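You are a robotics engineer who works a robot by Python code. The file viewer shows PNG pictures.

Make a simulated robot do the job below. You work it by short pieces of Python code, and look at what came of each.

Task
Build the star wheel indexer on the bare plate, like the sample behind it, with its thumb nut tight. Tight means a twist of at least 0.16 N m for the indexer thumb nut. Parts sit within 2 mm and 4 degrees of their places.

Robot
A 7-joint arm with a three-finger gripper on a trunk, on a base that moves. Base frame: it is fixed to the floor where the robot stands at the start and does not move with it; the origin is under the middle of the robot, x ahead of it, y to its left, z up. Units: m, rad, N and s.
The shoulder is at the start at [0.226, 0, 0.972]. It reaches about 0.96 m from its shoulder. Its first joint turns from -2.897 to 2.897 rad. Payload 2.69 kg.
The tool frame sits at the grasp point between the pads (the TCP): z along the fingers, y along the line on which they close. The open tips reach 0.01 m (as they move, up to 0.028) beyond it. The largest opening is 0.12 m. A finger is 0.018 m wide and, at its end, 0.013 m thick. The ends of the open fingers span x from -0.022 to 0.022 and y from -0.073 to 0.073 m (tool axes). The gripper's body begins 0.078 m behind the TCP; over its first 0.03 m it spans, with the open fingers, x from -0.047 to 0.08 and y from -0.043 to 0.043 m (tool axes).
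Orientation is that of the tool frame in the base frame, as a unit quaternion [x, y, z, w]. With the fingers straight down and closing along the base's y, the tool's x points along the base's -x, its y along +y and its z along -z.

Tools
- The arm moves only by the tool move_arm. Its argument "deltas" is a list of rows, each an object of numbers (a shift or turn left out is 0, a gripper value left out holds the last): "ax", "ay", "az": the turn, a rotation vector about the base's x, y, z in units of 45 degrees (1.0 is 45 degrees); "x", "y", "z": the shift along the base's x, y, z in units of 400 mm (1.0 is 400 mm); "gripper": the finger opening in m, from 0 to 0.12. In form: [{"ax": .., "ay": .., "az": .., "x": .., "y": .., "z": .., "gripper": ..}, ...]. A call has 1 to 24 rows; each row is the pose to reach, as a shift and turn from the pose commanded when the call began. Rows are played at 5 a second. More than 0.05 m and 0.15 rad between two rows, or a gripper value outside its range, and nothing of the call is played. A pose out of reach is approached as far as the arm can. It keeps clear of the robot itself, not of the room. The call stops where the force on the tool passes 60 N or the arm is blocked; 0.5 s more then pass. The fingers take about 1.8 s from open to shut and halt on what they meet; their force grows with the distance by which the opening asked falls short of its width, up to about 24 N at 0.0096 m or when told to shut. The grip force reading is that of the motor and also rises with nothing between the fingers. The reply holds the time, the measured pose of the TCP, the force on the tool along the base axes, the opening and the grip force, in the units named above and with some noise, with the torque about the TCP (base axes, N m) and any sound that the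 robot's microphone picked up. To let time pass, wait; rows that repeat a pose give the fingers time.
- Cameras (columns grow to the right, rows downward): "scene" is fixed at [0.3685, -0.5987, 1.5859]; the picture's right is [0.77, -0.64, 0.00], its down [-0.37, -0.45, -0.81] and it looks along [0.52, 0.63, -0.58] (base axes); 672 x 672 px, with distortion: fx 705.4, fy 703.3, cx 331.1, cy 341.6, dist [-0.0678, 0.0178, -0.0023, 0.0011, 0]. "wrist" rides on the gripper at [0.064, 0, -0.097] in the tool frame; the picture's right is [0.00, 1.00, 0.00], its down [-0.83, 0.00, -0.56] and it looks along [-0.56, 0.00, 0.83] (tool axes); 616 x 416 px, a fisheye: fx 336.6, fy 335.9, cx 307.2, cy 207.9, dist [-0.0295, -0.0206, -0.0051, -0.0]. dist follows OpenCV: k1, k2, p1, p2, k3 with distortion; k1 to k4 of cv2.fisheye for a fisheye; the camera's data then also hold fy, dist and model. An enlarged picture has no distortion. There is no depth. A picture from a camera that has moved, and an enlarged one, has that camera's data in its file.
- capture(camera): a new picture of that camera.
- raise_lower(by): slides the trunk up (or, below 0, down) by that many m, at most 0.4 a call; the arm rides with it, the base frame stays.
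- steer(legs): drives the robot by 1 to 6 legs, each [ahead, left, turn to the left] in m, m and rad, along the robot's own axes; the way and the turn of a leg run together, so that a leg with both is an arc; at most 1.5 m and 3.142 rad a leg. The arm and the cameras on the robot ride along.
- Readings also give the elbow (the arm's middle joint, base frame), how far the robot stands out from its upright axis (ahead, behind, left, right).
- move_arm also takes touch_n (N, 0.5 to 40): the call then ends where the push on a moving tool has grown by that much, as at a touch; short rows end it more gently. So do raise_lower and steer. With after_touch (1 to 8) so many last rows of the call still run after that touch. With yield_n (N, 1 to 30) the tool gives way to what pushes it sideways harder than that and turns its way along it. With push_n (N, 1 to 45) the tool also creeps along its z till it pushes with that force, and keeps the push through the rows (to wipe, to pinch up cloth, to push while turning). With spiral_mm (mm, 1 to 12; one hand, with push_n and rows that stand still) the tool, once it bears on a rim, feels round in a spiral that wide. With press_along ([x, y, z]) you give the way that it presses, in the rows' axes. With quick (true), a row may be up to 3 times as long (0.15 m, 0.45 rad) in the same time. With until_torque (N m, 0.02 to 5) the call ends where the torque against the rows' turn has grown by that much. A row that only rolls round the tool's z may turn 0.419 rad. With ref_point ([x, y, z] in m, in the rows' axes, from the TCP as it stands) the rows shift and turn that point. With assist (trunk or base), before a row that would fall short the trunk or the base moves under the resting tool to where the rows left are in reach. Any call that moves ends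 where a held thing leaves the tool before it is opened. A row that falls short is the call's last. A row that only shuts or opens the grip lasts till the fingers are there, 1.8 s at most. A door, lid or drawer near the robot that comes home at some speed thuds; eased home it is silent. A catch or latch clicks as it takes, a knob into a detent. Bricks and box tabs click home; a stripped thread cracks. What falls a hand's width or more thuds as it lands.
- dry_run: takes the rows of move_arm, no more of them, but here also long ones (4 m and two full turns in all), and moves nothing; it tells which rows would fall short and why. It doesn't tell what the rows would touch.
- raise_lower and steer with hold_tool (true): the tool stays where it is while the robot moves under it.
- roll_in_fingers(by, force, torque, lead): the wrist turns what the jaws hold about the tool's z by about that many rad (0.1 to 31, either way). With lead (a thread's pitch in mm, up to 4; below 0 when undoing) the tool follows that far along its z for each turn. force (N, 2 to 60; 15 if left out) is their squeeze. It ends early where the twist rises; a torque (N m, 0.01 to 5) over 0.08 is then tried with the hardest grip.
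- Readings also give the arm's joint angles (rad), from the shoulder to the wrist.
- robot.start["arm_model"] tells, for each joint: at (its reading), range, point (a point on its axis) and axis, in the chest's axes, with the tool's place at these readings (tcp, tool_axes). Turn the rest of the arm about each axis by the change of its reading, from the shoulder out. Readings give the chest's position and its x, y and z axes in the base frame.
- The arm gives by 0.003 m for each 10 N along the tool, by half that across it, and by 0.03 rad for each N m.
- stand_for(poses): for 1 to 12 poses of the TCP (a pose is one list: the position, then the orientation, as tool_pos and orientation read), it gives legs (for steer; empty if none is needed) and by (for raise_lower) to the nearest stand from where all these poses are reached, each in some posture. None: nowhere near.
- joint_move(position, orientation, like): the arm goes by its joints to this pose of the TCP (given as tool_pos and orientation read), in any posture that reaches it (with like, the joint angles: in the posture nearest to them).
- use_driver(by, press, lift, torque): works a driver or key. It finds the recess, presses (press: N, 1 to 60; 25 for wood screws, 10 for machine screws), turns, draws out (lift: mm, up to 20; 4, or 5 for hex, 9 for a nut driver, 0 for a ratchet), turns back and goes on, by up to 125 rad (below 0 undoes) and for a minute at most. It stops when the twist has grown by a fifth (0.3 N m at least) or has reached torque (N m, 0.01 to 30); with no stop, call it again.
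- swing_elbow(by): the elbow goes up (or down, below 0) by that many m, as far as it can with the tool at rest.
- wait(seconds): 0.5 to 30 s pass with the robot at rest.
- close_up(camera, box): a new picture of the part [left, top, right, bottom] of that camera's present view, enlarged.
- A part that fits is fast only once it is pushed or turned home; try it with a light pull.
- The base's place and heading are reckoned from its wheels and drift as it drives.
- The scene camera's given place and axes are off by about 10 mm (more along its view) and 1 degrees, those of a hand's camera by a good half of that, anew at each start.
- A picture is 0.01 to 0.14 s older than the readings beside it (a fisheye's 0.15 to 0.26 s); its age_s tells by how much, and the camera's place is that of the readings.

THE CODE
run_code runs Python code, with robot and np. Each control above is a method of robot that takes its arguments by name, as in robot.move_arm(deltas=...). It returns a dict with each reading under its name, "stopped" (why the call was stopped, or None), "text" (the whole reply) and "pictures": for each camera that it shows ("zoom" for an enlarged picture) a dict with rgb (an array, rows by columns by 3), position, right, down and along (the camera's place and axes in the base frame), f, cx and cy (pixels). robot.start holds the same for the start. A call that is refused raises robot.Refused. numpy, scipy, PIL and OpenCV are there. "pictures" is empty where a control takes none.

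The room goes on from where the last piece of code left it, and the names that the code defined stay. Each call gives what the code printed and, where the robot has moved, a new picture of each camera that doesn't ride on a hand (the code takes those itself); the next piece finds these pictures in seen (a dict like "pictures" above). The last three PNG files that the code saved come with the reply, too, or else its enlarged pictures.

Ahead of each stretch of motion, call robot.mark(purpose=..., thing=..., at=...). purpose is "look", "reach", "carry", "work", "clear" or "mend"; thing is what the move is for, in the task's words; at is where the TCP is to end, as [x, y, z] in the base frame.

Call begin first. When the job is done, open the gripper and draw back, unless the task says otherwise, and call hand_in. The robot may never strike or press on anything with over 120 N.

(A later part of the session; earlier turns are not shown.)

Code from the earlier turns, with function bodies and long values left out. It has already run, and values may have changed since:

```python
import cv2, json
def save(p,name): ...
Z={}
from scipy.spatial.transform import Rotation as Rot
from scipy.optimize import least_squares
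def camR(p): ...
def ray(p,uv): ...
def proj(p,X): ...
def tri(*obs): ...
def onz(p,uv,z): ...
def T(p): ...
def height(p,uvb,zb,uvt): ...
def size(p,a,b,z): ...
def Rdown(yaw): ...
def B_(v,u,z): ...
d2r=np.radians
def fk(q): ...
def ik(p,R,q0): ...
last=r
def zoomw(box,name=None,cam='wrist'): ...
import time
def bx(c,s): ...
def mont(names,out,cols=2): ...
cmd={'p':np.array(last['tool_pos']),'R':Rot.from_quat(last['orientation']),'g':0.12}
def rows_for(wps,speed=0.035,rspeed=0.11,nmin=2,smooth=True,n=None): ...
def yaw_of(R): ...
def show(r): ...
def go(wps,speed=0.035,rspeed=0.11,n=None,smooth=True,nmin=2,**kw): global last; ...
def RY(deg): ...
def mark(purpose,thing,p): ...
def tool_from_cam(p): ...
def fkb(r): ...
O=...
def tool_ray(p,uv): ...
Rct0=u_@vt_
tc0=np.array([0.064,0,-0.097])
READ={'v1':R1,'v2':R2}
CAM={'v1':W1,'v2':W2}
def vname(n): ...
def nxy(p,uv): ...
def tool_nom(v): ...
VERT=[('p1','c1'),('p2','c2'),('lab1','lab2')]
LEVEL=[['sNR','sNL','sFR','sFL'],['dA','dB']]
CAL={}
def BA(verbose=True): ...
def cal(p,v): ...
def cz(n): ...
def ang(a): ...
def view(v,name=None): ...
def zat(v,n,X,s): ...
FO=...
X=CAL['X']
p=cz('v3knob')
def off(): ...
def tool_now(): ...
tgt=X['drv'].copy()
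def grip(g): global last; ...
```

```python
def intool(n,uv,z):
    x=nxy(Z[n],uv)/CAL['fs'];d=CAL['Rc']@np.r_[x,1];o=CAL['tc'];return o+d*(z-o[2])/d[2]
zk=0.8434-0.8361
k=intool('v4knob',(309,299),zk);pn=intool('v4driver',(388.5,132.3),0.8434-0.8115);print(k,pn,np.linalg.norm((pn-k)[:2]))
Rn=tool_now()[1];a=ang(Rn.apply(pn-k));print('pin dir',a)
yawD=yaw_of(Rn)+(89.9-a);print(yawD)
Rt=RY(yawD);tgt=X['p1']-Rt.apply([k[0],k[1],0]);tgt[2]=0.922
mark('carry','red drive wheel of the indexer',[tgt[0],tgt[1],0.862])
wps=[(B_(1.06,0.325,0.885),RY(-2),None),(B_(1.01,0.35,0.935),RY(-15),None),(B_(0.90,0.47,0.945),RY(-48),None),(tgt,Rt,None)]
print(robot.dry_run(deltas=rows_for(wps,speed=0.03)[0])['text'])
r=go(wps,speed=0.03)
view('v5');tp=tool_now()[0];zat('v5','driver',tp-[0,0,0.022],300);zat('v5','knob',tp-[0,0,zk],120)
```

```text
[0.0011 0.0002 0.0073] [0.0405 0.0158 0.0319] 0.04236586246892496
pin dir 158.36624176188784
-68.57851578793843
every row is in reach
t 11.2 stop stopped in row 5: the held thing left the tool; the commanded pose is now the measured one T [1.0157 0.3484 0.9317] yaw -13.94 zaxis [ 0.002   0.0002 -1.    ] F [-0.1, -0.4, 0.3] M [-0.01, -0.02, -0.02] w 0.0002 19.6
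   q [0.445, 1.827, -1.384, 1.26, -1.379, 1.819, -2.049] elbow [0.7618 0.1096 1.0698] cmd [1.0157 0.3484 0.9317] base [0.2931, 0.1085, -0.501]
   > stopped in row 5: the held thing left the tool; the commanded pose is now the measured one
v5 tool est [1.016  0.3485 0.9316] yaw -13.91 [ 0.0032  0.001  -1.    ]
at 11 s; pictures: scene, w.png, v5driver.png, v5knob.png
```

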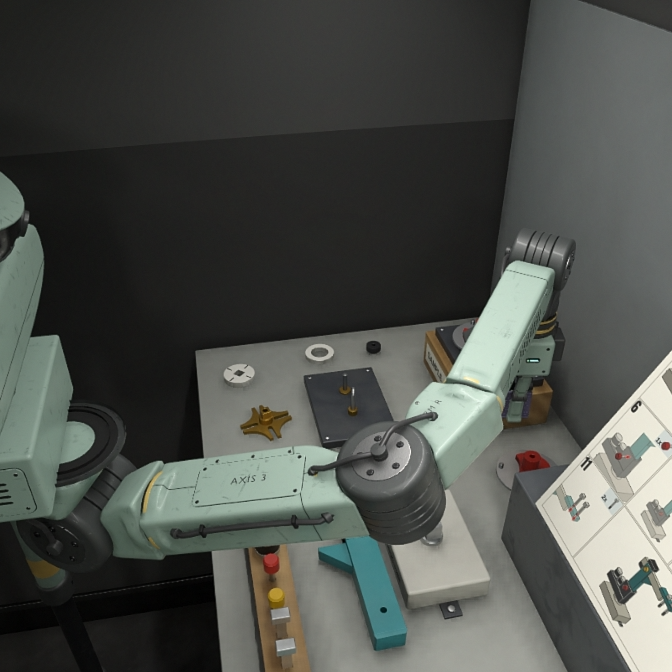

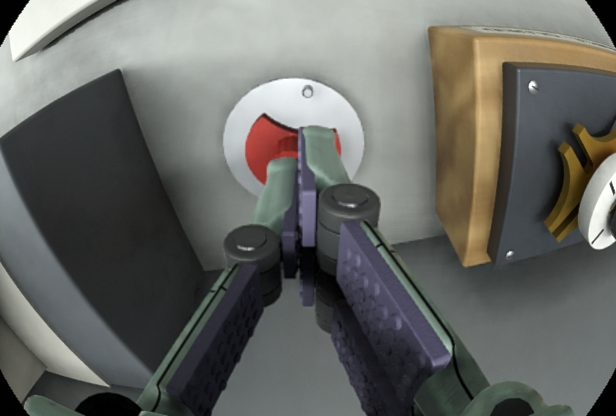

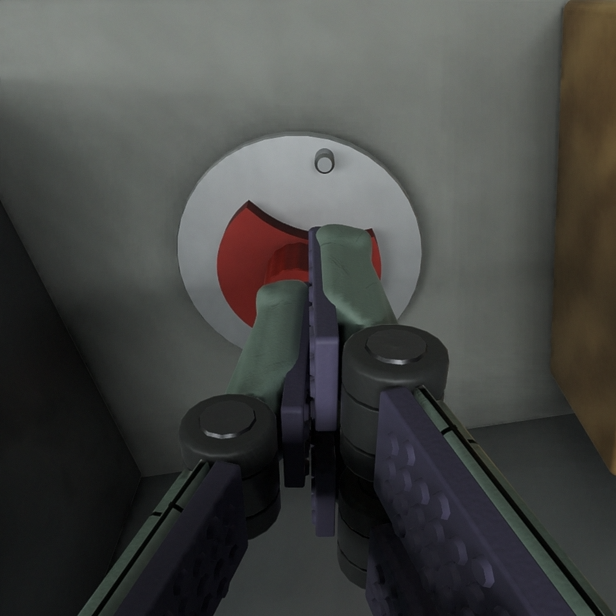

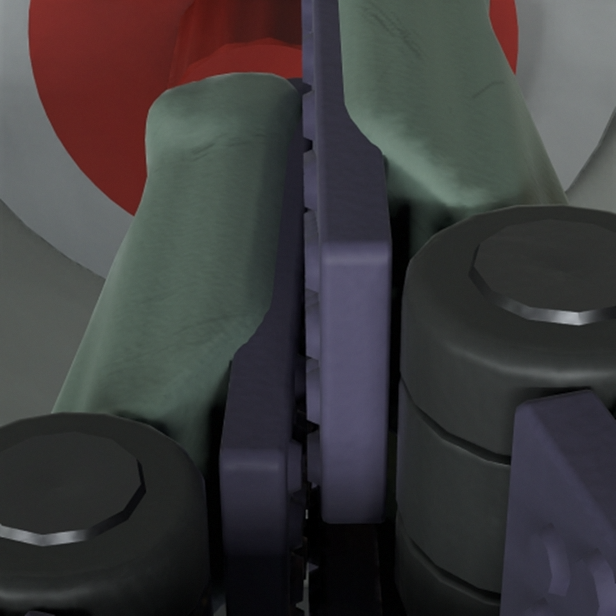

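```python
print([r_['gripper'] for r_ in rows_for([(cmd['p']+[0,0,0.05],None,None)])[0]])
p=cz('v5driver');pin=onz(p,(324.5,164),0.8115);dA=onz(p,(247,206),0.8123)
def circ(P):
    P=np.array(P);A=np.c_[2*P[:,:2],np.ones(len(P))];s=np.linalg.lstsq(A,(P[:,:2]**2).sum(1),rcond=None)[0];return np.r_[s[:2],P[:,2].mean()],np.sqrt(s[2]+s[:2]@s[:2])
c,rr=circ([onz(p,uv,0.804) for uv in [(178,245),(300,134),(422,245),(215,168),(387,169),(195,308),(409,303)]])
print(T(pin),T(dA),T(c),rr,ang(pin-c),np.linalg.norm((pin-c)[:2]))
a=ang(pin-dA)-ang(X['pin']-X['dA']);c2=pin+Rot.from_euler('z',d2r(a)).apply(X['drv']-X['pin']);print(a,T(c2))
zoomw([485,425,575,515],'s5',cam='scene');print(last['text'])
```

```text
[0.0, 0.0, 0.0]
[1.0057 0.3544 0.8115] [1.0135 0.3224 0.8123] [1.0442 0.3348 0.804 ] 0.05055098547774262 152.96212910309077 0.043191092504953836
-6.571771629103296 [1.043  0.3345 0.836 ]
clock: 11.2
tool_pos: [1.0604, -0.1692, 0.9317]
orientation: [0.358, 0.934, 0.0, 0.001]
force: [-0.1, -0.4, 0.3]
moment: [-0.01, -0.02, -0.02]
gripper_width: 0.0002
grip_force: 19.6
joint angles: [0.445, 1.827, -1.384, 1.26, -1.379, 1.819, -2.049]
elbow: [0.7241, -0.2609, 1.0698]
joints allow a turn about the tool's z of: [5.061, -0.873]
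trunk travel left (down, up): [-0.55, 0.063]
robot x, y, heading: [0.2931, 0.1085, -0.501]
stands out: [0.857, 0.306, 0.306, 0.306]
chest position: [0.4035, 0.0493, 0.9724]
chest axes: [[0.8766, -0.4813, 0.0001], [0.4813, 0.8766, 0.0], [-0.0001, 0.0001, 1.0]]
stopped in row 5: the held thing left the tool; the commanded pose is now the measured one
at 11 s; pictures: s5.png
```

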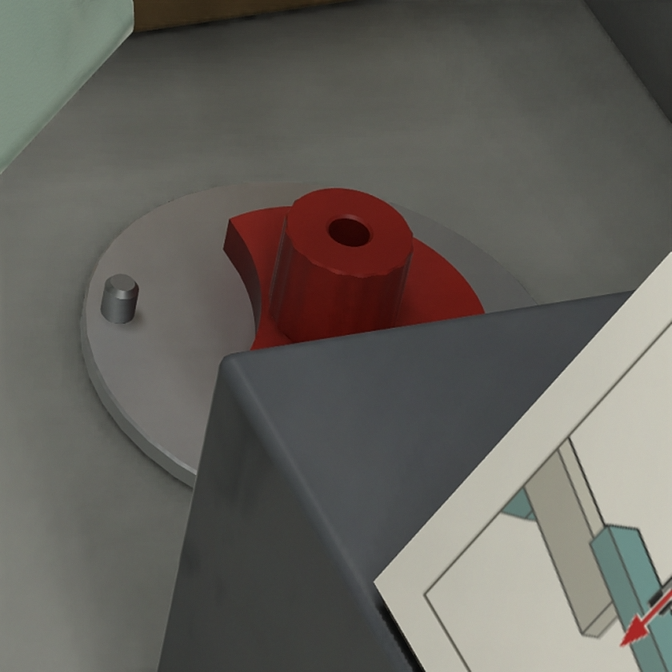

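```python
drv=B_(1.0435,0.3346,0.8361)
mark('mend','red drive wheel of the indexer',[drv[0],drv[1],0.842])
r=go([(B_(1.0425,0.3346,0.878),RY(-12),0.044)],speed=0.02)
view('v6');zat('v6','driver',drv-[0,0,0.015],260);zat('v6','knob',drv,100)
```

```text
t 12.5 stop None T [1.0415 0.333  0.8776] yaw -12.13 zaxis [-0.0023  0.0017 -1.    ] F [-0.4, 0.1, -1.2] M [0.02, -0.02, -0.02] w 0.0438 0.1
   q [0.438, 1.756, -1.443, 1.21, -1.438, 1.756, -2.149] elbow [0.767  0.1088 1.0419] cmd [1.0425 0.3346 0.878 ] base [0.2932, 0.1085, -0.501]
v6 tool est [1.0415 0.3341 0.8786] yaw -12.01 [-0.003   0.0001 -1.    ]
at 13 s; pictures: scene, w.png, v6driver.png, v6knob.png
```

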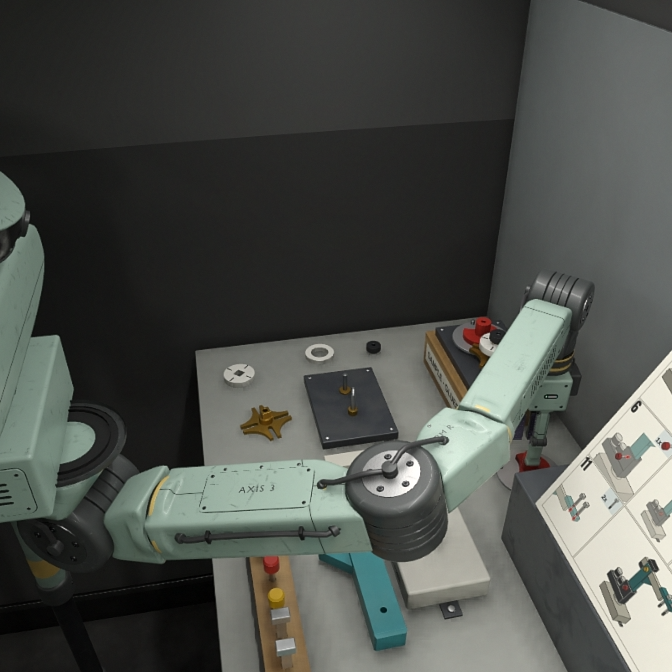

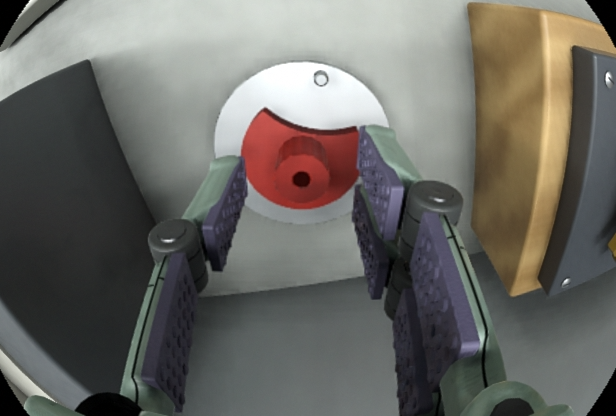

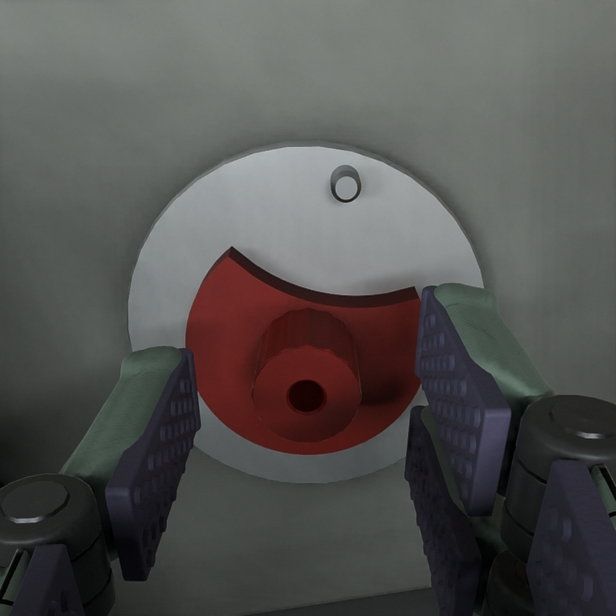

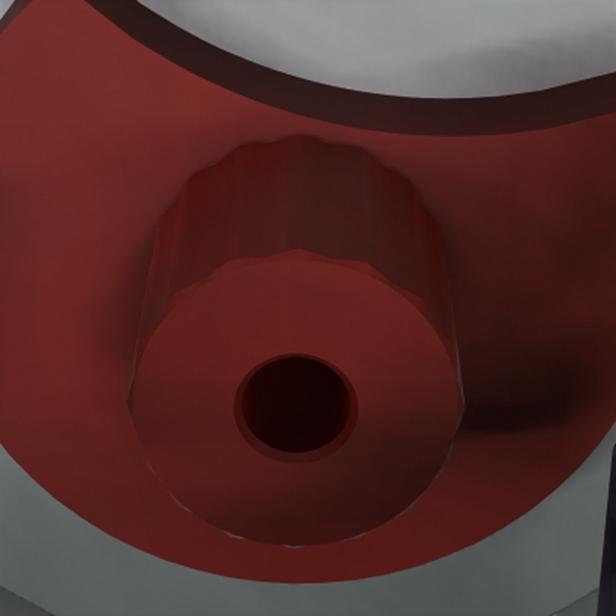

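```python
print('scene shift',T(onz(Z['s5'],(349,231),0.836)-onz(Z['driver'],(385,211),0.836)),T(X['drv']))
print('wrist',T(onz(cz('v6knob'),(296,408),0.8361)),T(onz(cz('v6driver'),(346,188),0.8115)))
time.sleep(0.6)
p=zat('v6','knob2',drv,100);print(p['age_s'],p['position'],Z['v6knob']['position'],np.abs(p['rgb'].astype(int)-Z['v6knob']['rgb']).mean())
```

```text
scene shift [-0.0126  0.0074  0.    ] [1.065  0.3238 0.8361]
wrist [1.0507 0.3322 0.8361] [1.0125 0.3497 0.8115]
0.222 [ 1.0267 -0.1526  0.9732] [ 1.0267 -0.1526  0.9732] 4.2788773050542535
at 13 s; pictures: v6knob2.png
```

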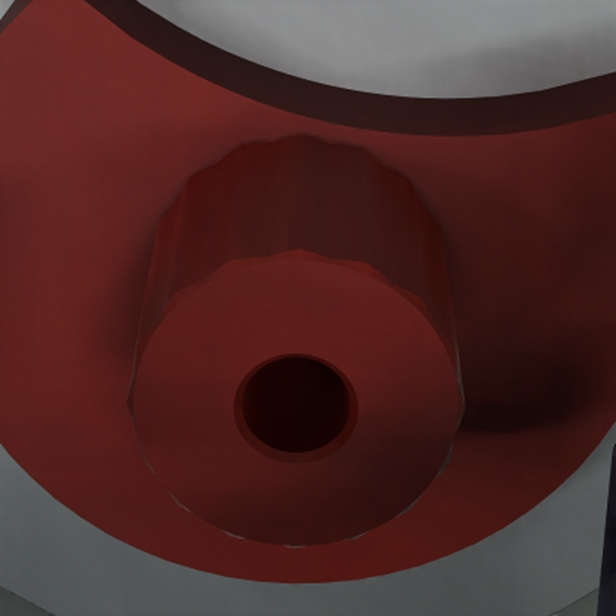

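```python
del READ['v5']
drv=B_(1.0509,0.3321,0.8361);tgt=drv.copy();tgt[2]=0.842
mark('mend','red drive wheel of the indexer',tgt)
r=go([(tgt+off(),None,0.036)],speed=0.012)
view('v7');zat('v7','driver',drv-[0,0,0.015],300);zat('v7','knob',drv,120)
```

```text
t 13.8 stop None T [1.0515 0.3322 0.8419] yaw -12.24 zaxis [-0.0023  0.0017 -1.    ] F [1.2, -0.8, 2.5] M [-0.07, -0.05, 0.04] w 0.0356 0.0
   q [0.429, 1.709, -1.478, 1.194, -1.475, 1.707, -2.164] elbow [0.7679 0.1139 1.0248] cmd [1.0519 0.3328 0.8416] base [0.2932, 0.1085, -0.501]
v7 tool est [1.0523 0.3329 0.8427] yaw -12.20 [-0.0001  0.0004 -1.    ]
at 14 s; pictures: scene, w.png, v7driver.png, v7knob.png
```

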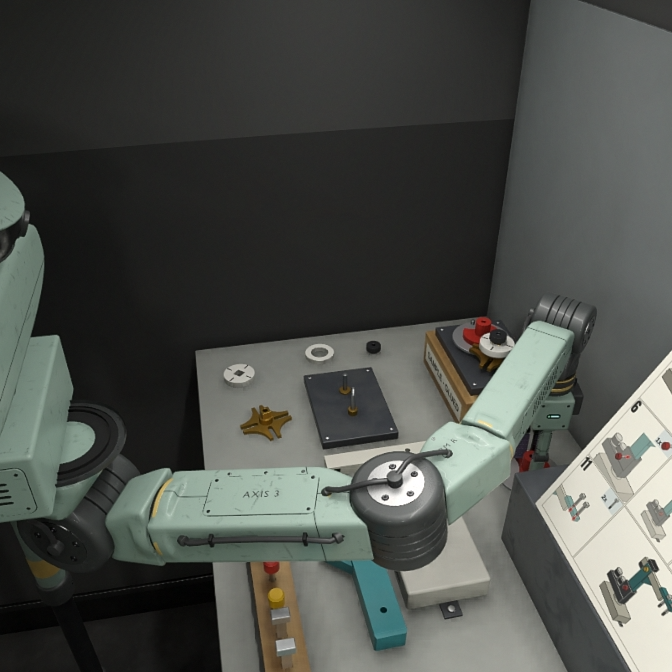

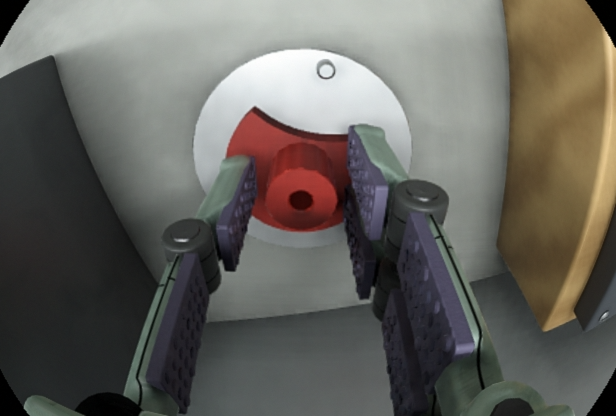

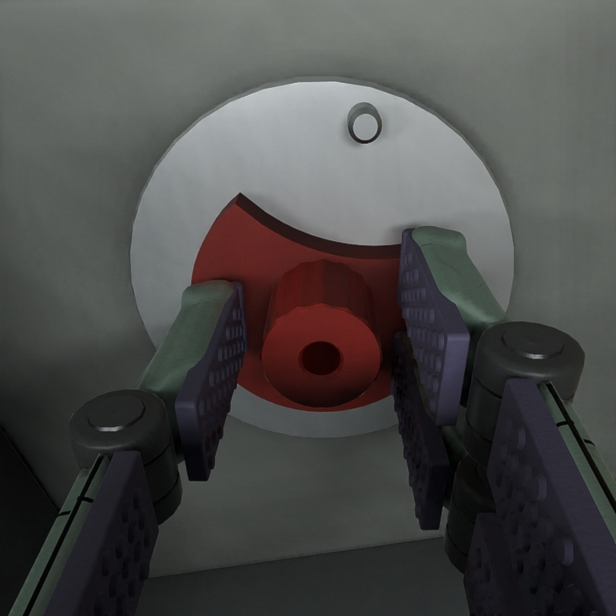

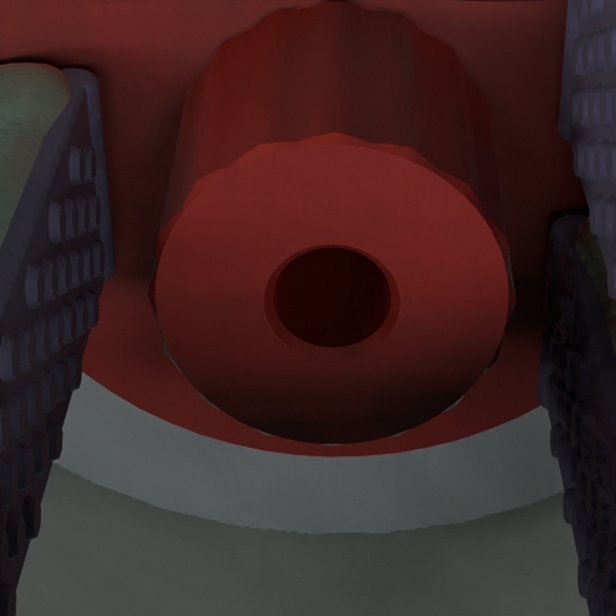

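```python
print(intool('v7knob',(332,302),0.0065))
last=robot.move_arm(deltas=[dict(z=0.0008/0.4,gripper=0.0)]*5);cmd['p']=cmd['p']+[0,0,0.0008];cmd['g']=0.0;show(last)
view('v8');zat('v8','driver',drv-[0,0,0.015],300);zat('v8','knob',drv,120)
```

```text
[0.0018 0.0004 0.0065]
t 15.3 stop None T [1.0514 0.3321 0.8418] yaw -11.88 zaxis [ 0.  0. -1.] F [0.3, -0.4, 2.7] M [0.03, -0.05, 0.04] w 0.0254 24.0
   q [0.431, 1.709, -1.478, 1.197, -1.475, 1.705, -2.169] elbow [0.7698 0.112  1.0253] cmd [1.0519 0.3328 0.8424] base [0.2932, 0.1085, -0.501]
   > mean force: [-0.33, -0.69, 2.59]
v8 tool est [1.052  0.3326 0.8425] yaw -11.86 [ 0.0014  0.0013 -1.    ]
at 15 s; pictures: scene, w.png, v8driver.png, v8knob.png
```

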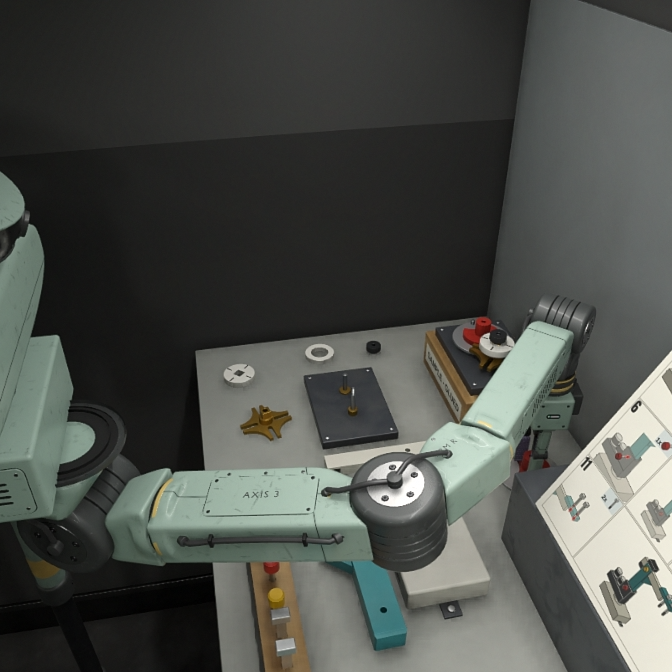

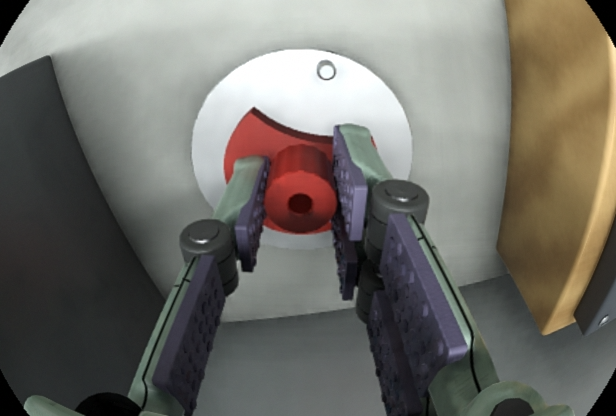

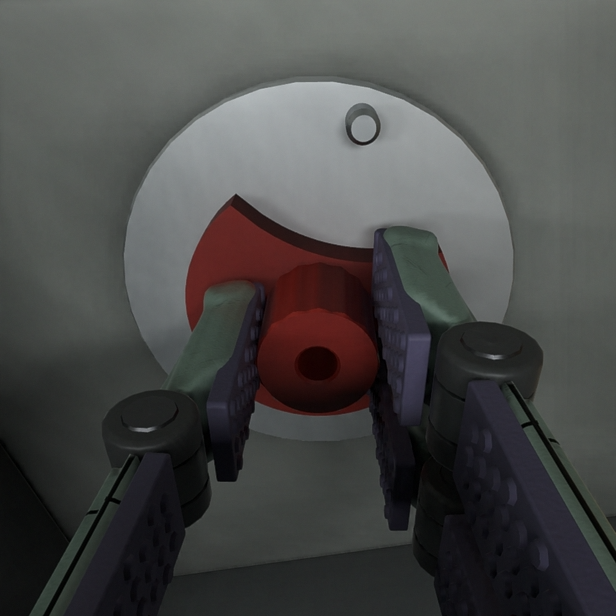

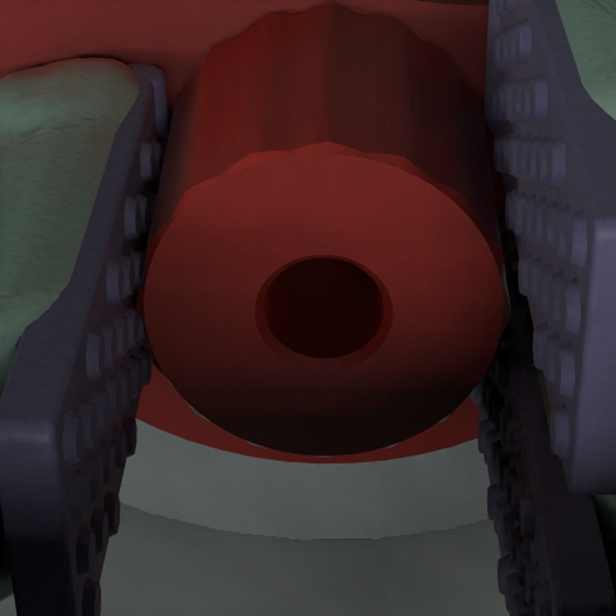

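```python
mark('carry','red drive wheel of the indexer',[X['p1'][0],X['p1'][1],0.860])
r=go([(cmd['p']+B_(-0.004,0.001,0.022),None,None)],speed=0.007)
view('v9');tp=tool_now()[0]
b8=bx(proj(cal(CAM['v8'],'v8'),drv-[0,0,0.015])[0],300);k8=bx(proj(cal(CAM['v8'],'v8'),drv)[0],120)
zoomw(b8,'v9driver');zoomw(k8,'v9knob')
```

```text
t 16.7 stop None T [1.0473 0.3344 0.8644] yaw -11.88 zaxis [ 0.  0. -1.] F [0.8, 0.9, -1.7] M [0.01, 0.03, 0.02] w 0.0254 23.8
   q [0.429, 1.738, -1.461, 1.194, -1.454, 1.735, -2.164] elbow [0.7676 0.1106 1.0358] cmd [1.0479 0.3338 0.8644] base [0.2932, 0.1085, -0.501]
v9 tool est [1.0477 0.3338 0.8636] yaw -11.87 [-0.0013 -0.0013 -1.    ]
at 17 s; pictures: scene, w.png, v9driver.png, v9knob.png
```

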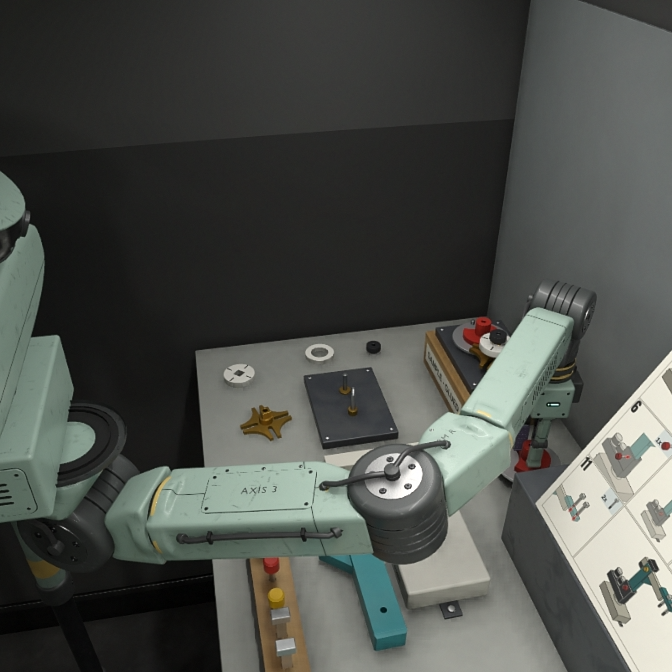

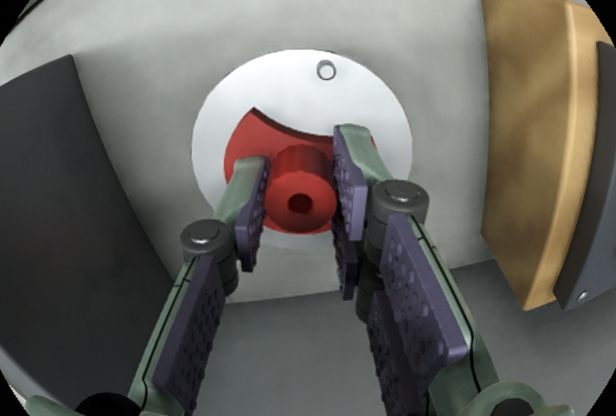

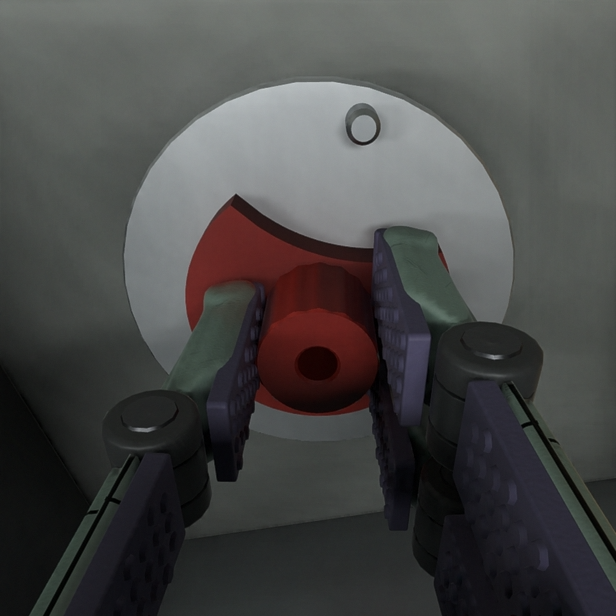

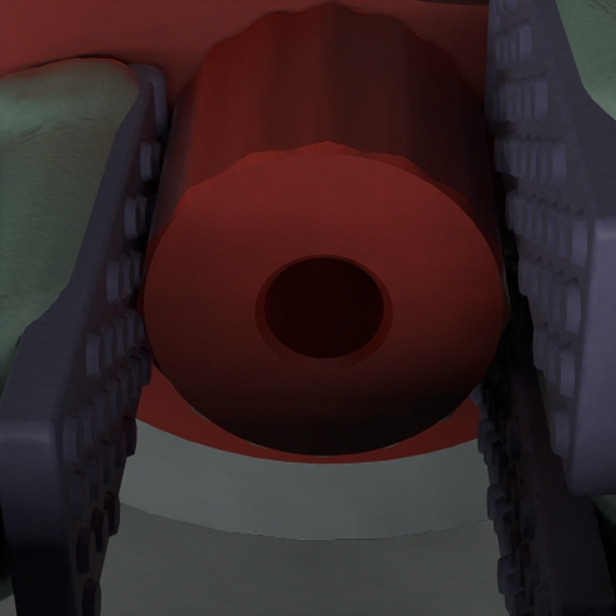

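```python
zk=0.8424-0.8361
k=intool('v9knob',(324,312.5),zk);pn=intool('v9driver',(363.5,128.5),0.8424-0.8115);print(k,pn,np.linalg.norm((pn-k)[:2]))
Rn=tool_now()[1];a=ang(Rn.apply(pn-k));yawD=yaw_of(Rn)+(89.9-a);print('pin dir',a,yawD)
Rt=RY(yawD);tgt=X['p1']-Rt.apply([k[0],k[1],0]);tgt[2]=0.908
mark('carry','red drive wheel of the indexer',[tgt[0],tgt[1],0.8605])
wps=[(B_(0.96,0.352,0.90),RY(-28),None),(B_(0.895,0.45,0.92),RY(-52),None),(B_(0.845,0.55,0.922),RY(-72),None),(tgt,Rt,None)]
r=go(wps,speed=0.02,rspeed=0.08)
view('v10');tp=tool_now()[0];zoomw(b8,'v10driver');zoomw(k8,'v10knob');print(T(tgt))
```

```text
[0.0006 0.0002 0.0063] [0.042  0.0095 0.0309] 0.042442836465521
pin dir 155.46517459550714 -77.43785635112323
t 21.0 stop None T [0.8157 0.5701 0.9054] yaw -77.27 zaxis [ 0.0008  0.0018 -1.    ] F [0.0, -1.0, -1.7] M [0.0, 0.02, -0.01] w 0.0254 23.6
   q [0.152, 1.955, -1.478, 1.672, -1.182, 1.618, -0.258] elbow [0.766  0.2103 1.1118] cmd [0.815  0.5691 0.908 ] base [0.2932, 0.1085, -0.501]
v10 tool est [0.8144 0.5698 0.906 ] yaw -77.32 [ 0.0032  0.0002 -1.    ]
[0.815  0.5691 0.908 ]
at 21 s; pictures: scene, w.png, v10driver.png, v10knob.png
```

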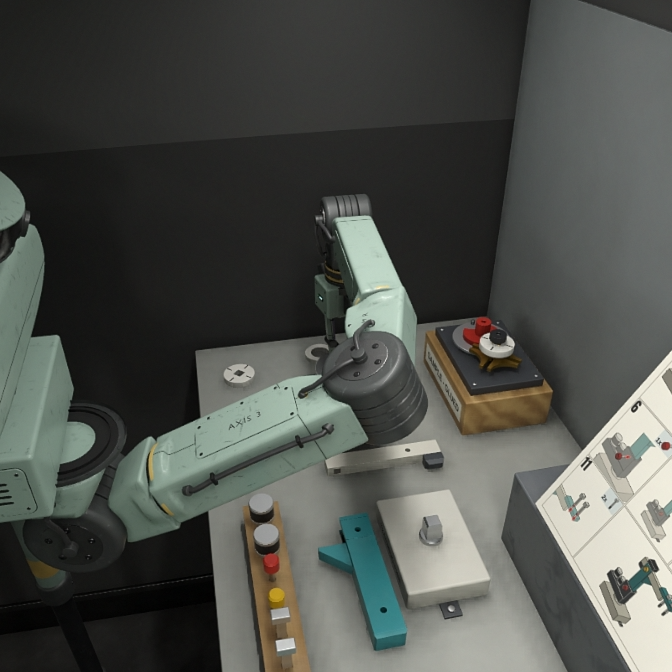

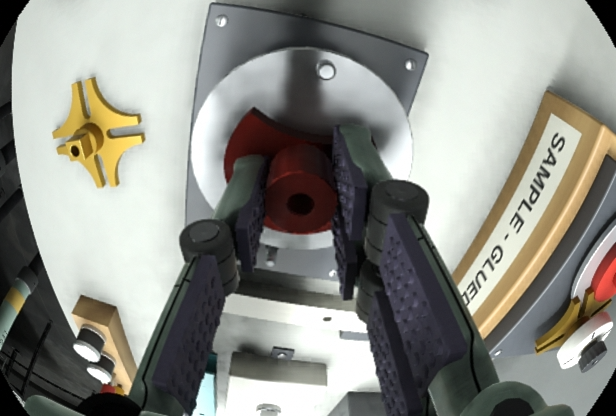

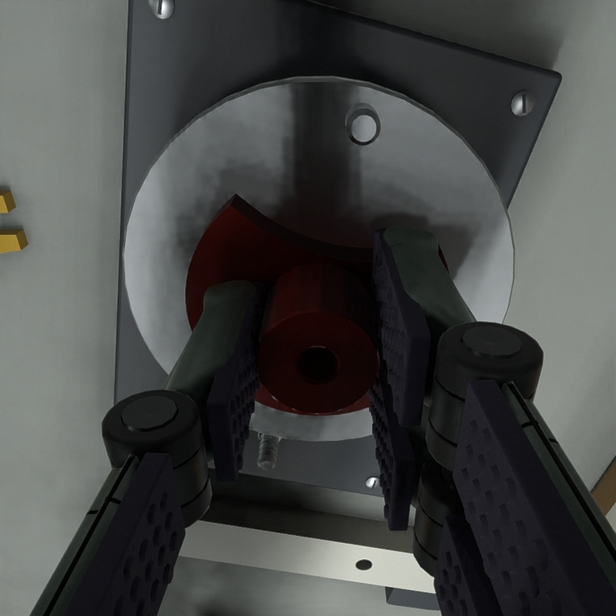

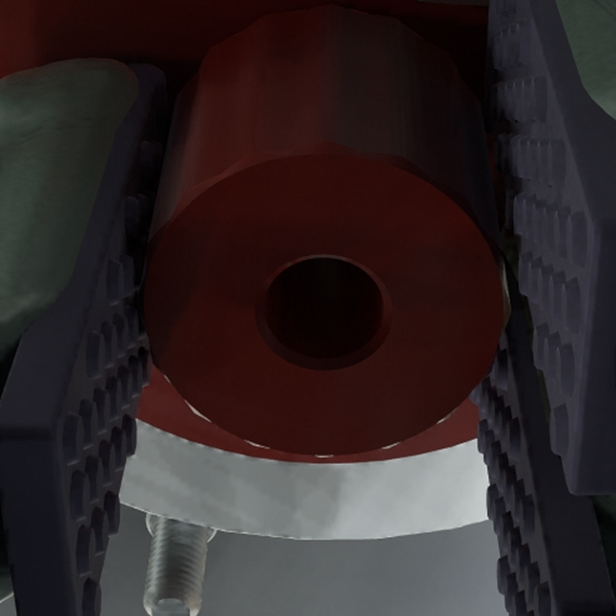

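```python
zat('v10','sNL',X['sNL'],40);zat('v10','sFL',X['sFL'],40);zat('v10','p2',X['p2'],40);zoomw(bx((98,133),120),'v10star');zoomw(bx((560,130),70),'v10lab');zat('v10','sFR',X['sFR'],40)
def cross(n,pts):
    im=np.ascontiguousarray(Z[n]['rgb']).copy()
    for uv in proj(cz(n),pts):
        if np.abs(uv).max()<5000: cv2.drawMarker(im,tuple(int(round(x)) for x in uv),(0,255,0),cv2.MARKER_CROSS,14,1)
    return im
mont([cross('v10'+k_,[X[k_]]) for k_ in ('sNL','sFL','p2','sFR')],'m1');mont(['v10star','v10lab'],'m2');mont(['v1label'],'m3',1)
for k_ in ('sNL','sFL','p2','sFR'):print(k_,proj(cz('v10'+k_),X[k_]),Z['v10'+k_]['f'])
```

```text
sNL [[317.2222 327.5375]] 2297.9
sFL [[300.157  317.3707]] 2297.9
p2 [[311.2714 303.576 ]] 2297.9
sFR [[303.2497 303.7851]] 2297.9
at 21 s; pictures: m1.png, m2.png, m3.png
```

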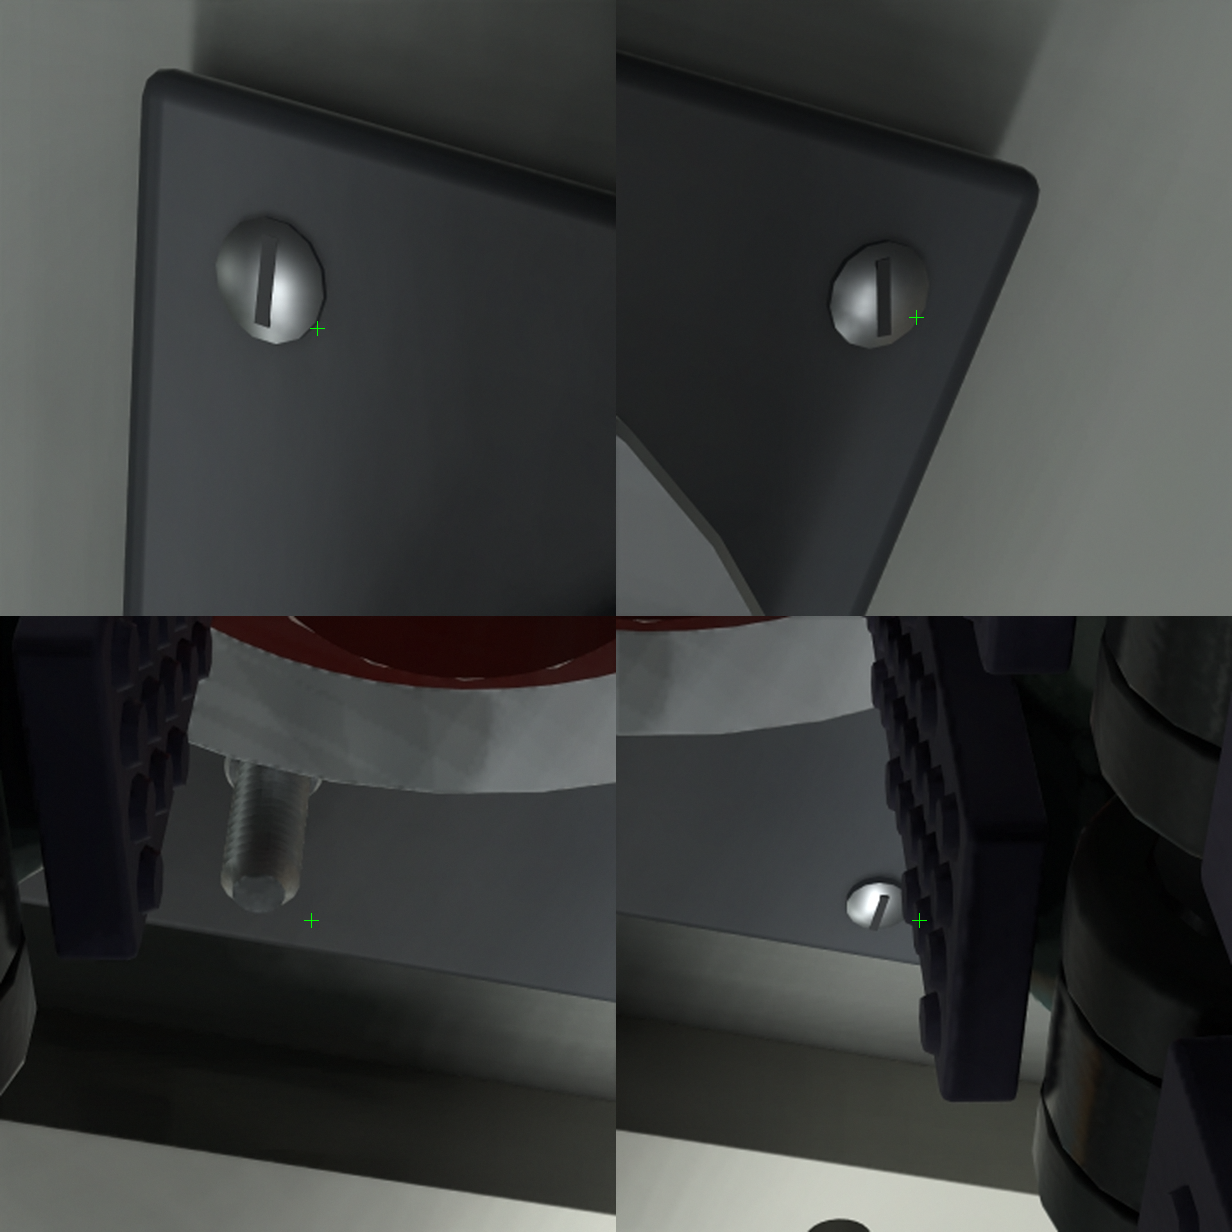

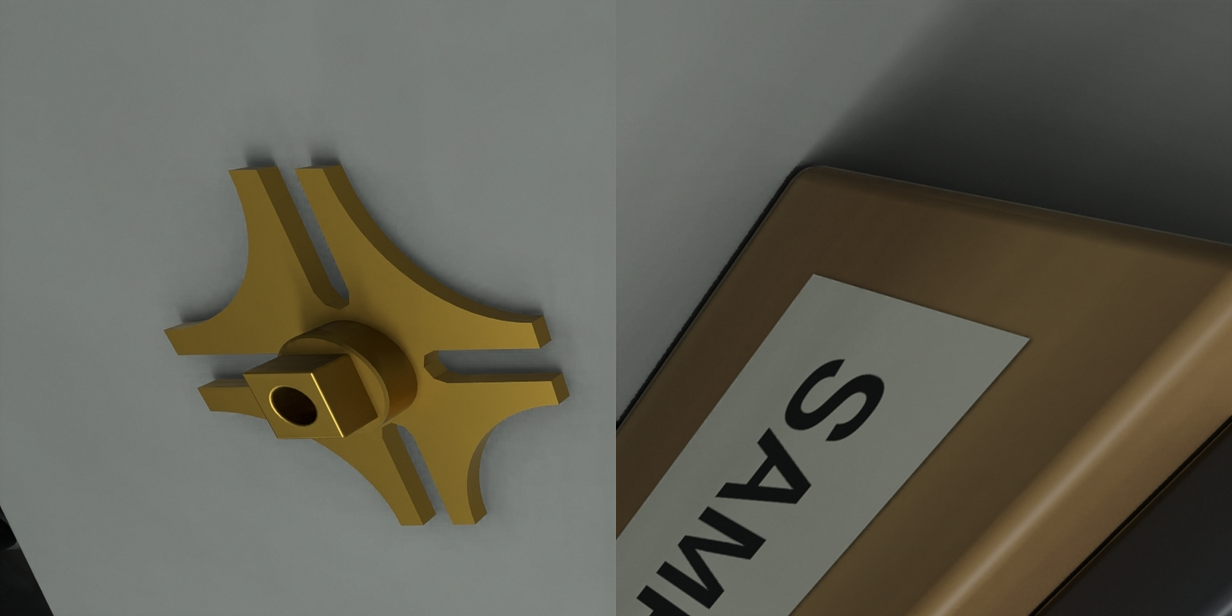

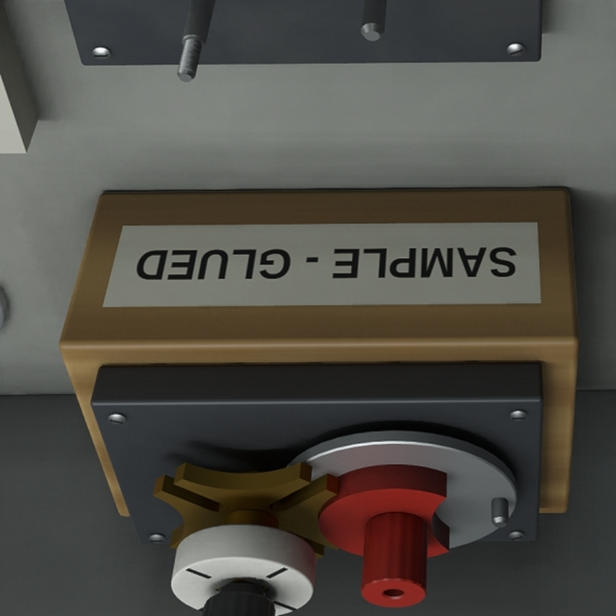

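```python
O['sNL'].append(('v10sNL',(270.5,280)));O['sFL'].append(('v10sFL',(263.5,294.5)));O['p2'].append(('v10p2',(259,278.5)));O['sFR'].append(('v10sFR',(262,289)))
O['lab3']=[('v1label',(538,222.5)),('v10lab',(198,274))];O['lab4']=[('v1label',(540.5,303)),('v10lab',(414.5,339))];VERT.append(('lab3','lab4'));LEVEL+= [['lab1','lab3'],['lab2','lab4']]
O['star']=[('v1star',(294,406)),('v10star',(293.5,406))]
# star tip corners (top face): v1 / v10
for i,(a_,b_) in enumerate([((561,326),(229,170.5)),((527,233),(296,169)) if 0 else ((552,298),(258,170))][:0]):pass
S1=[(172,138),(204,130),(248,118),(279,111),(527,233),(536,261),(552,298),(561,326),(448,510),(419,517),(380,525),(351,532),(120,431),(108,405),(89,368),(76,341)]
S10=[(229,170.5),(258,170),(296,169),(324,168),(532,322),(542,347),(550,380),(560,404),(475,524),(454,524),(423,525),(401,525),(210,411),(198,387),(179,355),(164,330)]
for uv in S1:print('1',uv,T(onz(cz('v1star'),uv,0.806)))
for uv in S10:print('10',uv,T(onz(cz('v10star'),uv,0.806)))
```

```text
1 (172, 138) [0.633  0.5113 0.806 ]
1 (204, 130) [0.6316 0.5169 0.806 ]
1 (248, 118) [0.6294 0.5246 0.806 ]
1 (279, 111) [0.6282 0.53   0.806 ]
1 (527, 233) [0.6517 0.57   0.806 ]
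1 (536, 261) [0.6572 0.5712 0.806 ]
1 (552, 298) [0.6647 0.5735 0.806 ]
1 (561, 326) [0.6704 0.5748 0.806 ]
1 (448, 510) [0.7104 0.5512 0.806 ]
1 (419, 517) [0.7119 0.5456 0.806 ]
1 (380, 525) [0.7137 0.538  0.806 ]
1 (351, 532) [0.7153 0.5324 0.806 ]
1 (120, 431) [0.6919 0.4925 0.806 ]
1 (108, 405) [0.6862 0.4913 0.806 ]
1 (89, 368) [0.6783 0.4892 0.806 ]
1 (76, 341) [0.6726 0.4879 0.806 ]
10 (229, 170.5) [0.6501 0.5732 0.806 ]
10 (258, 170) [0.6559 0.5746 0.806 ]
10 (296, 169) [0.6636 0.5765 0.806 ]
10 (324, 168) [0.6692 0.578  0.806 ]
10 (532, 322) [0.7081 0.5544 0.806 ]
10 (542, 347) [0.7098 0.5489 0.806 ]
10 (550, 380) [0.711  0.5411 0.806 ]
10 (560, 404) [0.7128 0.5354 0.806 ]
10 (475, 524) [0.6888 0.4961 0.806 ]
10 (454, 524) [0.6834 0.4949 0.806 ]
10 (423, 525) [0.6755 0.4928 0.806 ]
10 (401, 525) [0.6699 0.4916 0.806 ]
10 (210, 411) [0.6307 0.5151 0.806 ]
10 (198, 387) [0.6297 0.521  0.806 ]
10 (179, 355) [0.6278 0.5285 0.806 ]
10 (164, 330) [0.6263 0.5341 0.806 ]
at 21 s; pictures: none, as the robot has not moved
```

```python
for i in range(16): O['t%d'%i]=[('v1star',S1[i]),('v10star',S10[(i-4)%16])]
LEVEL.append(['t%d'%i for i in range(16)])
DIST=[('sNR','sNL',.160),('sFR','sFL',.160),('sNR','sFR',.106),('sNL','sFL',.106),('p1','p2',.060)]
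def BA(verbose=True,sp=0.0012,sr=0.003):
    vs=[v for v in READ if any(vname(n)==v for k in O for n,_ in O[k])]; nom={v:tool_nom(v) for v in vs}; ks=list(O); fv=sorted({vname(f[0]) for f in FO})
    X0=[CAL['X'][k] if k in CAL.get('X',{}) else tri(*[(cz(a),b) for a,b in O[k]])[0] for k in ks]
    x0=np.r_[np.zeros(7),np.zeros(6*len(vs)),np.ravel(X0),0.009,0.013,np.ravel([[0.02,0] for v in fv])]
    ob=[(j,vs.index(vname(n)),nxy(Z[n],uv),Z[n]['f'],k,n) for j,k in enumerate(ks) for n,uv in O[k]]
    J=np.array([o[0] for o in ob]);I=np.array([o[1] for o in ob]);XY=np.array([o[2] for o in ob]);Ff=np.array([o[3] for o in ob])[:,None];SG=np.array([2.5 if o[4] in('sNR','sNL','sFR','sFL') else 1 for o in ob])[:,None]
    P0=np.array([nom[v][0] for v in vs]);Q0=Rot.concatenate([nom[v][1] for v in vs])
    def unpack(x):
        Rc=Rct0@Rot.from_rotvec(x[:3]).as_matrix();tc=tc0+x[3:6];d=x[7:7+6*len(vs)].reshape(-1,6);i=7+6*len(vs)
        Xa=x[i:i+3*len(ks)].reshape(-1,3);i+=3*len(ks)
        return Rc,tc,1+x[6],P0+d[:,:3],(Rot.from_rotvec(d[:,3:])*Q0).as_matrix(),Xa,x[i],x[i+1],{v:x[i+2+2*j:i+4+2*j] for j,v in enumerate(fv)}
    def res(x,det=False):
        Rc,tc,fs,Pp,Rr,Xa,a,b,F=unpack(x);X=dict(zip(ks,Xa));r=[x[:3]/0.01,x[3:6]/0.005,[x[6]/0.003]]
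        r.append((x[7:7+6*len(vs)].reshape(-1,6)/[sp,sp,sp*.7,sr,sr,sr]).ravel())
        c=(np.einsum('nji,nj->ni',Rr[I],Xa[J]-Pp[I])-tc)@Rc;E=(fs*c[:,:2]/c[:,2:]-XY)*Ff;r.append((E/SG).ravel())
        if det:return [(o[4],o[5],e) for o,e in zip(ob,E)]
        for n,sy,sb,sa,uv in FO:
            v=vname(n);c=Rc.T@(np.array([sb*b+sa*a,sy*(READ[v]['gripper_width']+F[v][1])/2,F[v][0]])-tc);r.append((fs*c[:2]/c[2]-nxy(Z[n],uv))*Z[n]['f']/2)
        for v in fv:r.append([F[v][1]/0.0007])
        r.append([(F['v1'][0]-0.010)/0.0007,(b-0.013)/0.0003,(a-0.009)/0.0005])
        for i,j in VERT:r.append((X[i]-X[j])[:2]/0.0001)
        for i,j,d in DIST:r.append([(np.linalg.norm((X[i]-X[j])[:2])-d)/0.0001])
        for L in LEVEL:
            z=np.array([X[k][2] for k in L]);r.append((z-z.mean())/0.0001)
        return np.concatenate(r)
    s=least_squares(res,x0,x_scale=1e-3,loss='soft_l1',f_scale=2);Rc,tc,fs,Pp,Rr,Xa,a,b,F=unpack(s.x);X=dict(zip(ks,Xa))
    CAL.update(Rc=Rc,tc=tc,fs=fs,tp={v:(Pp[i],Rr[i]) for i,v in enumerate(vs)},X=X,F=F)
    if verbose:
        sd=np.sqrt(np.diag(np.linalg.inv(s.jac.T@s.jac)))
        print('cost',round(s.cost,1),'dR deg',np.degrees(s.x[:3]),'+-',np.degrees(sd[:3]),'dt',s.x[3:6],'+-',sd[3:6],'fs',round(fs,4),F)
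        for j,v in enumerate(vs):print(v,'pose corr mm/mrad',(T(s.x[7+6*j:10+6*j])*1e3).round(1),(T(s.x[10+6*j:13+6*j])*1e3).round(1))
        for k in ks:
            if k[0]!='t':print(k,T(X[k]),end='; ')
        print('\nbig:',[(k,n,e.round(1)) for k,n,e in res(s.x,True) if np.abs(e).max()>2])
    return X
X=BA()
tp,Rr=CAL['tp']['v10'];print('true tool',T(tp),yaw_of(Rot.from_matrix(Rr)),T(Rr[:,2]))
print('post in tool',Rr.T@(X['p1']-tp),'collar',Rr.T@(X['c1']-tp))
def edgefit(p,c,r,sr=0.001,sign=0,a0=0,a1=360,n=90,chan=None,out=None,it=2,e1=np.array([1.,0,0]),e2=np.array([0,1.,0])):
    from scipy.ndimage import map_coordinates,gaussian_filter
    im=np.asarray(p['rgb'],float);g=gaussian_filter(im.mean(2) if chan is None else im@np.array(chan,float),0.8);c=np.array(c,float)
    for _ in range(it):
        pts=[];w=[];rs=np.linspace(r-sr,r+sr,61)
        for a in np.radians(np.linspace(a0,a1,n,endpoint=False)):
            d=np.cos(a)*e1+np.sin(a)*e2;uv=proj(p,c+rs[:,None]*d)
            if uv.min()<1 or uv.max()>im.shape[1]-2:continue
            pr=np.gradient(map_coordinates(g,uv[:,::-1].T,order=3,prefilter=False));pr=np.abs(pr) if sign==0 else pr*sign;i=pr.argmax()
            if 0<i<60 and pr[i]>0:pts.append(c+rs[i]*d);w.append(pr[i])
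        pts=np.array(pts);s=least_squares(lambda x:np.linalg.norm(pts[:,:2]-x[:2],axis=1)-x[2],np.r_[c[:2],r],loss='cauchy',f_scale=sr/10,x_scale=1e-3)
        c[:2]=s.x[:2];r=s.x[2];ok=np.abs(s.fun)<sr/4;sr*=0.7
    if out is not None:
        for uv,o in zip(proj(p,pts),ok):cv2.circle(out,tuple(int(round(x)) for x in uv),1,(0,255,0) if o else (255,0,255),-1)
        cv2.drawMarker(out,tuple(int(round(x)) for x in proj(p,c)[0]),(0,255,0),cv2.MARKER_CROSS,12,1)
    return c,r,int(ok.sum())
def ct(n):
    q=dict(Z[n]);Rc=CAL['Rc'];q.update(position=CAL['tc'],right=Rc[:,0],down=Rc[:,1],along=Rc[:,2],f=q['f']*CAL['fs']);return q
def img(n):return np.ascontiguousarray(Z[n]['rgb']).copy()
for zk in (0.0043,0.0063):
    k=intool('v10knob',(324,312.5),zk);pn=intool('v10driver',(363.5,128.5),zk+0.0246);o=img('v9driver')
    print(zk,k,pn,np.linalg.norm((pn-k)[:2]),edgefit(ct('v9driver'),[0,0,zk+0.024],0.032,0.002,sign=-1,chan=[1,-1,0],a0=70,a1=310,out=o),edgefit(ct('v9knob'),k,0.0125,0.0006,a0=100,a1=260))
```

```text
cost 27.8 dR deg [ 0.2365  0.2271 -0.1273] +- [0.129  0.1418 0.0944] dt [0.0001 0.0019 0.0054] +- [0.0004 0.0004 0.0009] fs 1.001 {'v1': array([0.0099, 0.    ]), 'v2': array([0.0234, 0.0002]), 'v3': array([0.0276, 0.0001])}
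v1 pose corr mm/mrad [-0.7 -0.1  0. ] [ 1.3 -0.6 -3.6]
v2 pose corr mm/mrad [-0.7  0.4  0.2] [-0.2 -0.1 -2.3]
v3 pose corr mm/mrad [-0.6  0.5 -0.5] [ 1.  -0.2  0.9]
v10 pose corr mm/mrad [ 2.6 -1.2  0.3] [0.4 1.2 8.3]
p1 [0.814  0.5699 0.8526]; p2 [0.8139 0.5099 0.8693]; c1 [0.814  0.5699 0.818 ]; c2 [0.8139 0.51   0.8244]; nut [0.8971 0.6954 0.8145]; drv [1.0644 0.3239 0.835 ]; pin [1.025  0.3395 0.8105]; dA [1.0361 0.3094 0.8112]; dB [1.0538 0.3544 0.8112]; lab1 [0.9785 0.4496 0.8163]; lab2 [0.9785 0.4496 0.8523]; snut [1.0529 0.5091 0.9413]; ring [0.7941 0.7012 0.8084]; sNR [0.7607 0.46   0.8153]; sNL [0.761  0.62   0.8153]; sFR [0.8667 0.4598 0.8153]; sFL [0.867  0.6198 0.8153]; lab3 [0.9788 0.6295 0.8163]; lab4 [0.9788 0.6295 0.8523]; star [0.6712 0.5313 0.8288]; 
big: [('dA', 'v2driver', array([-0.2, -2.3]))]
true tool [0.817  0.5685 0.9063] -76.85066443921852 [ 0.002   0.0006 -1.    ]
post in tool [ 0.002  -0.0027  0.0537] collar [ 0.002  -0.0028  0.0882]
0.0043 [0.0019 0.0002 0.0043] [0.0424 0.0093 0.0289] 0.041546793491856346 (array([0.0006, 0.0003, 0.0283]), np.float64(0.03217963447545986), 29) (array([0.0019, 0.0002, 0.0043]), np.float64(0.01225243152448384), 83)
0.0063 [0.0006 0.0002 0.0063] [0.0421 0.0094 0.0309] 0.04249631864263971 (array([0.0007, 0.0001, 0.0303]), np.float64(0.032180301475250854), 50) (array([0.0006, 0.0001, 0.0063]), np.float64(0.012510663242762364), 83)
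at 21 s; pictures: none, as the robot has not moved
```

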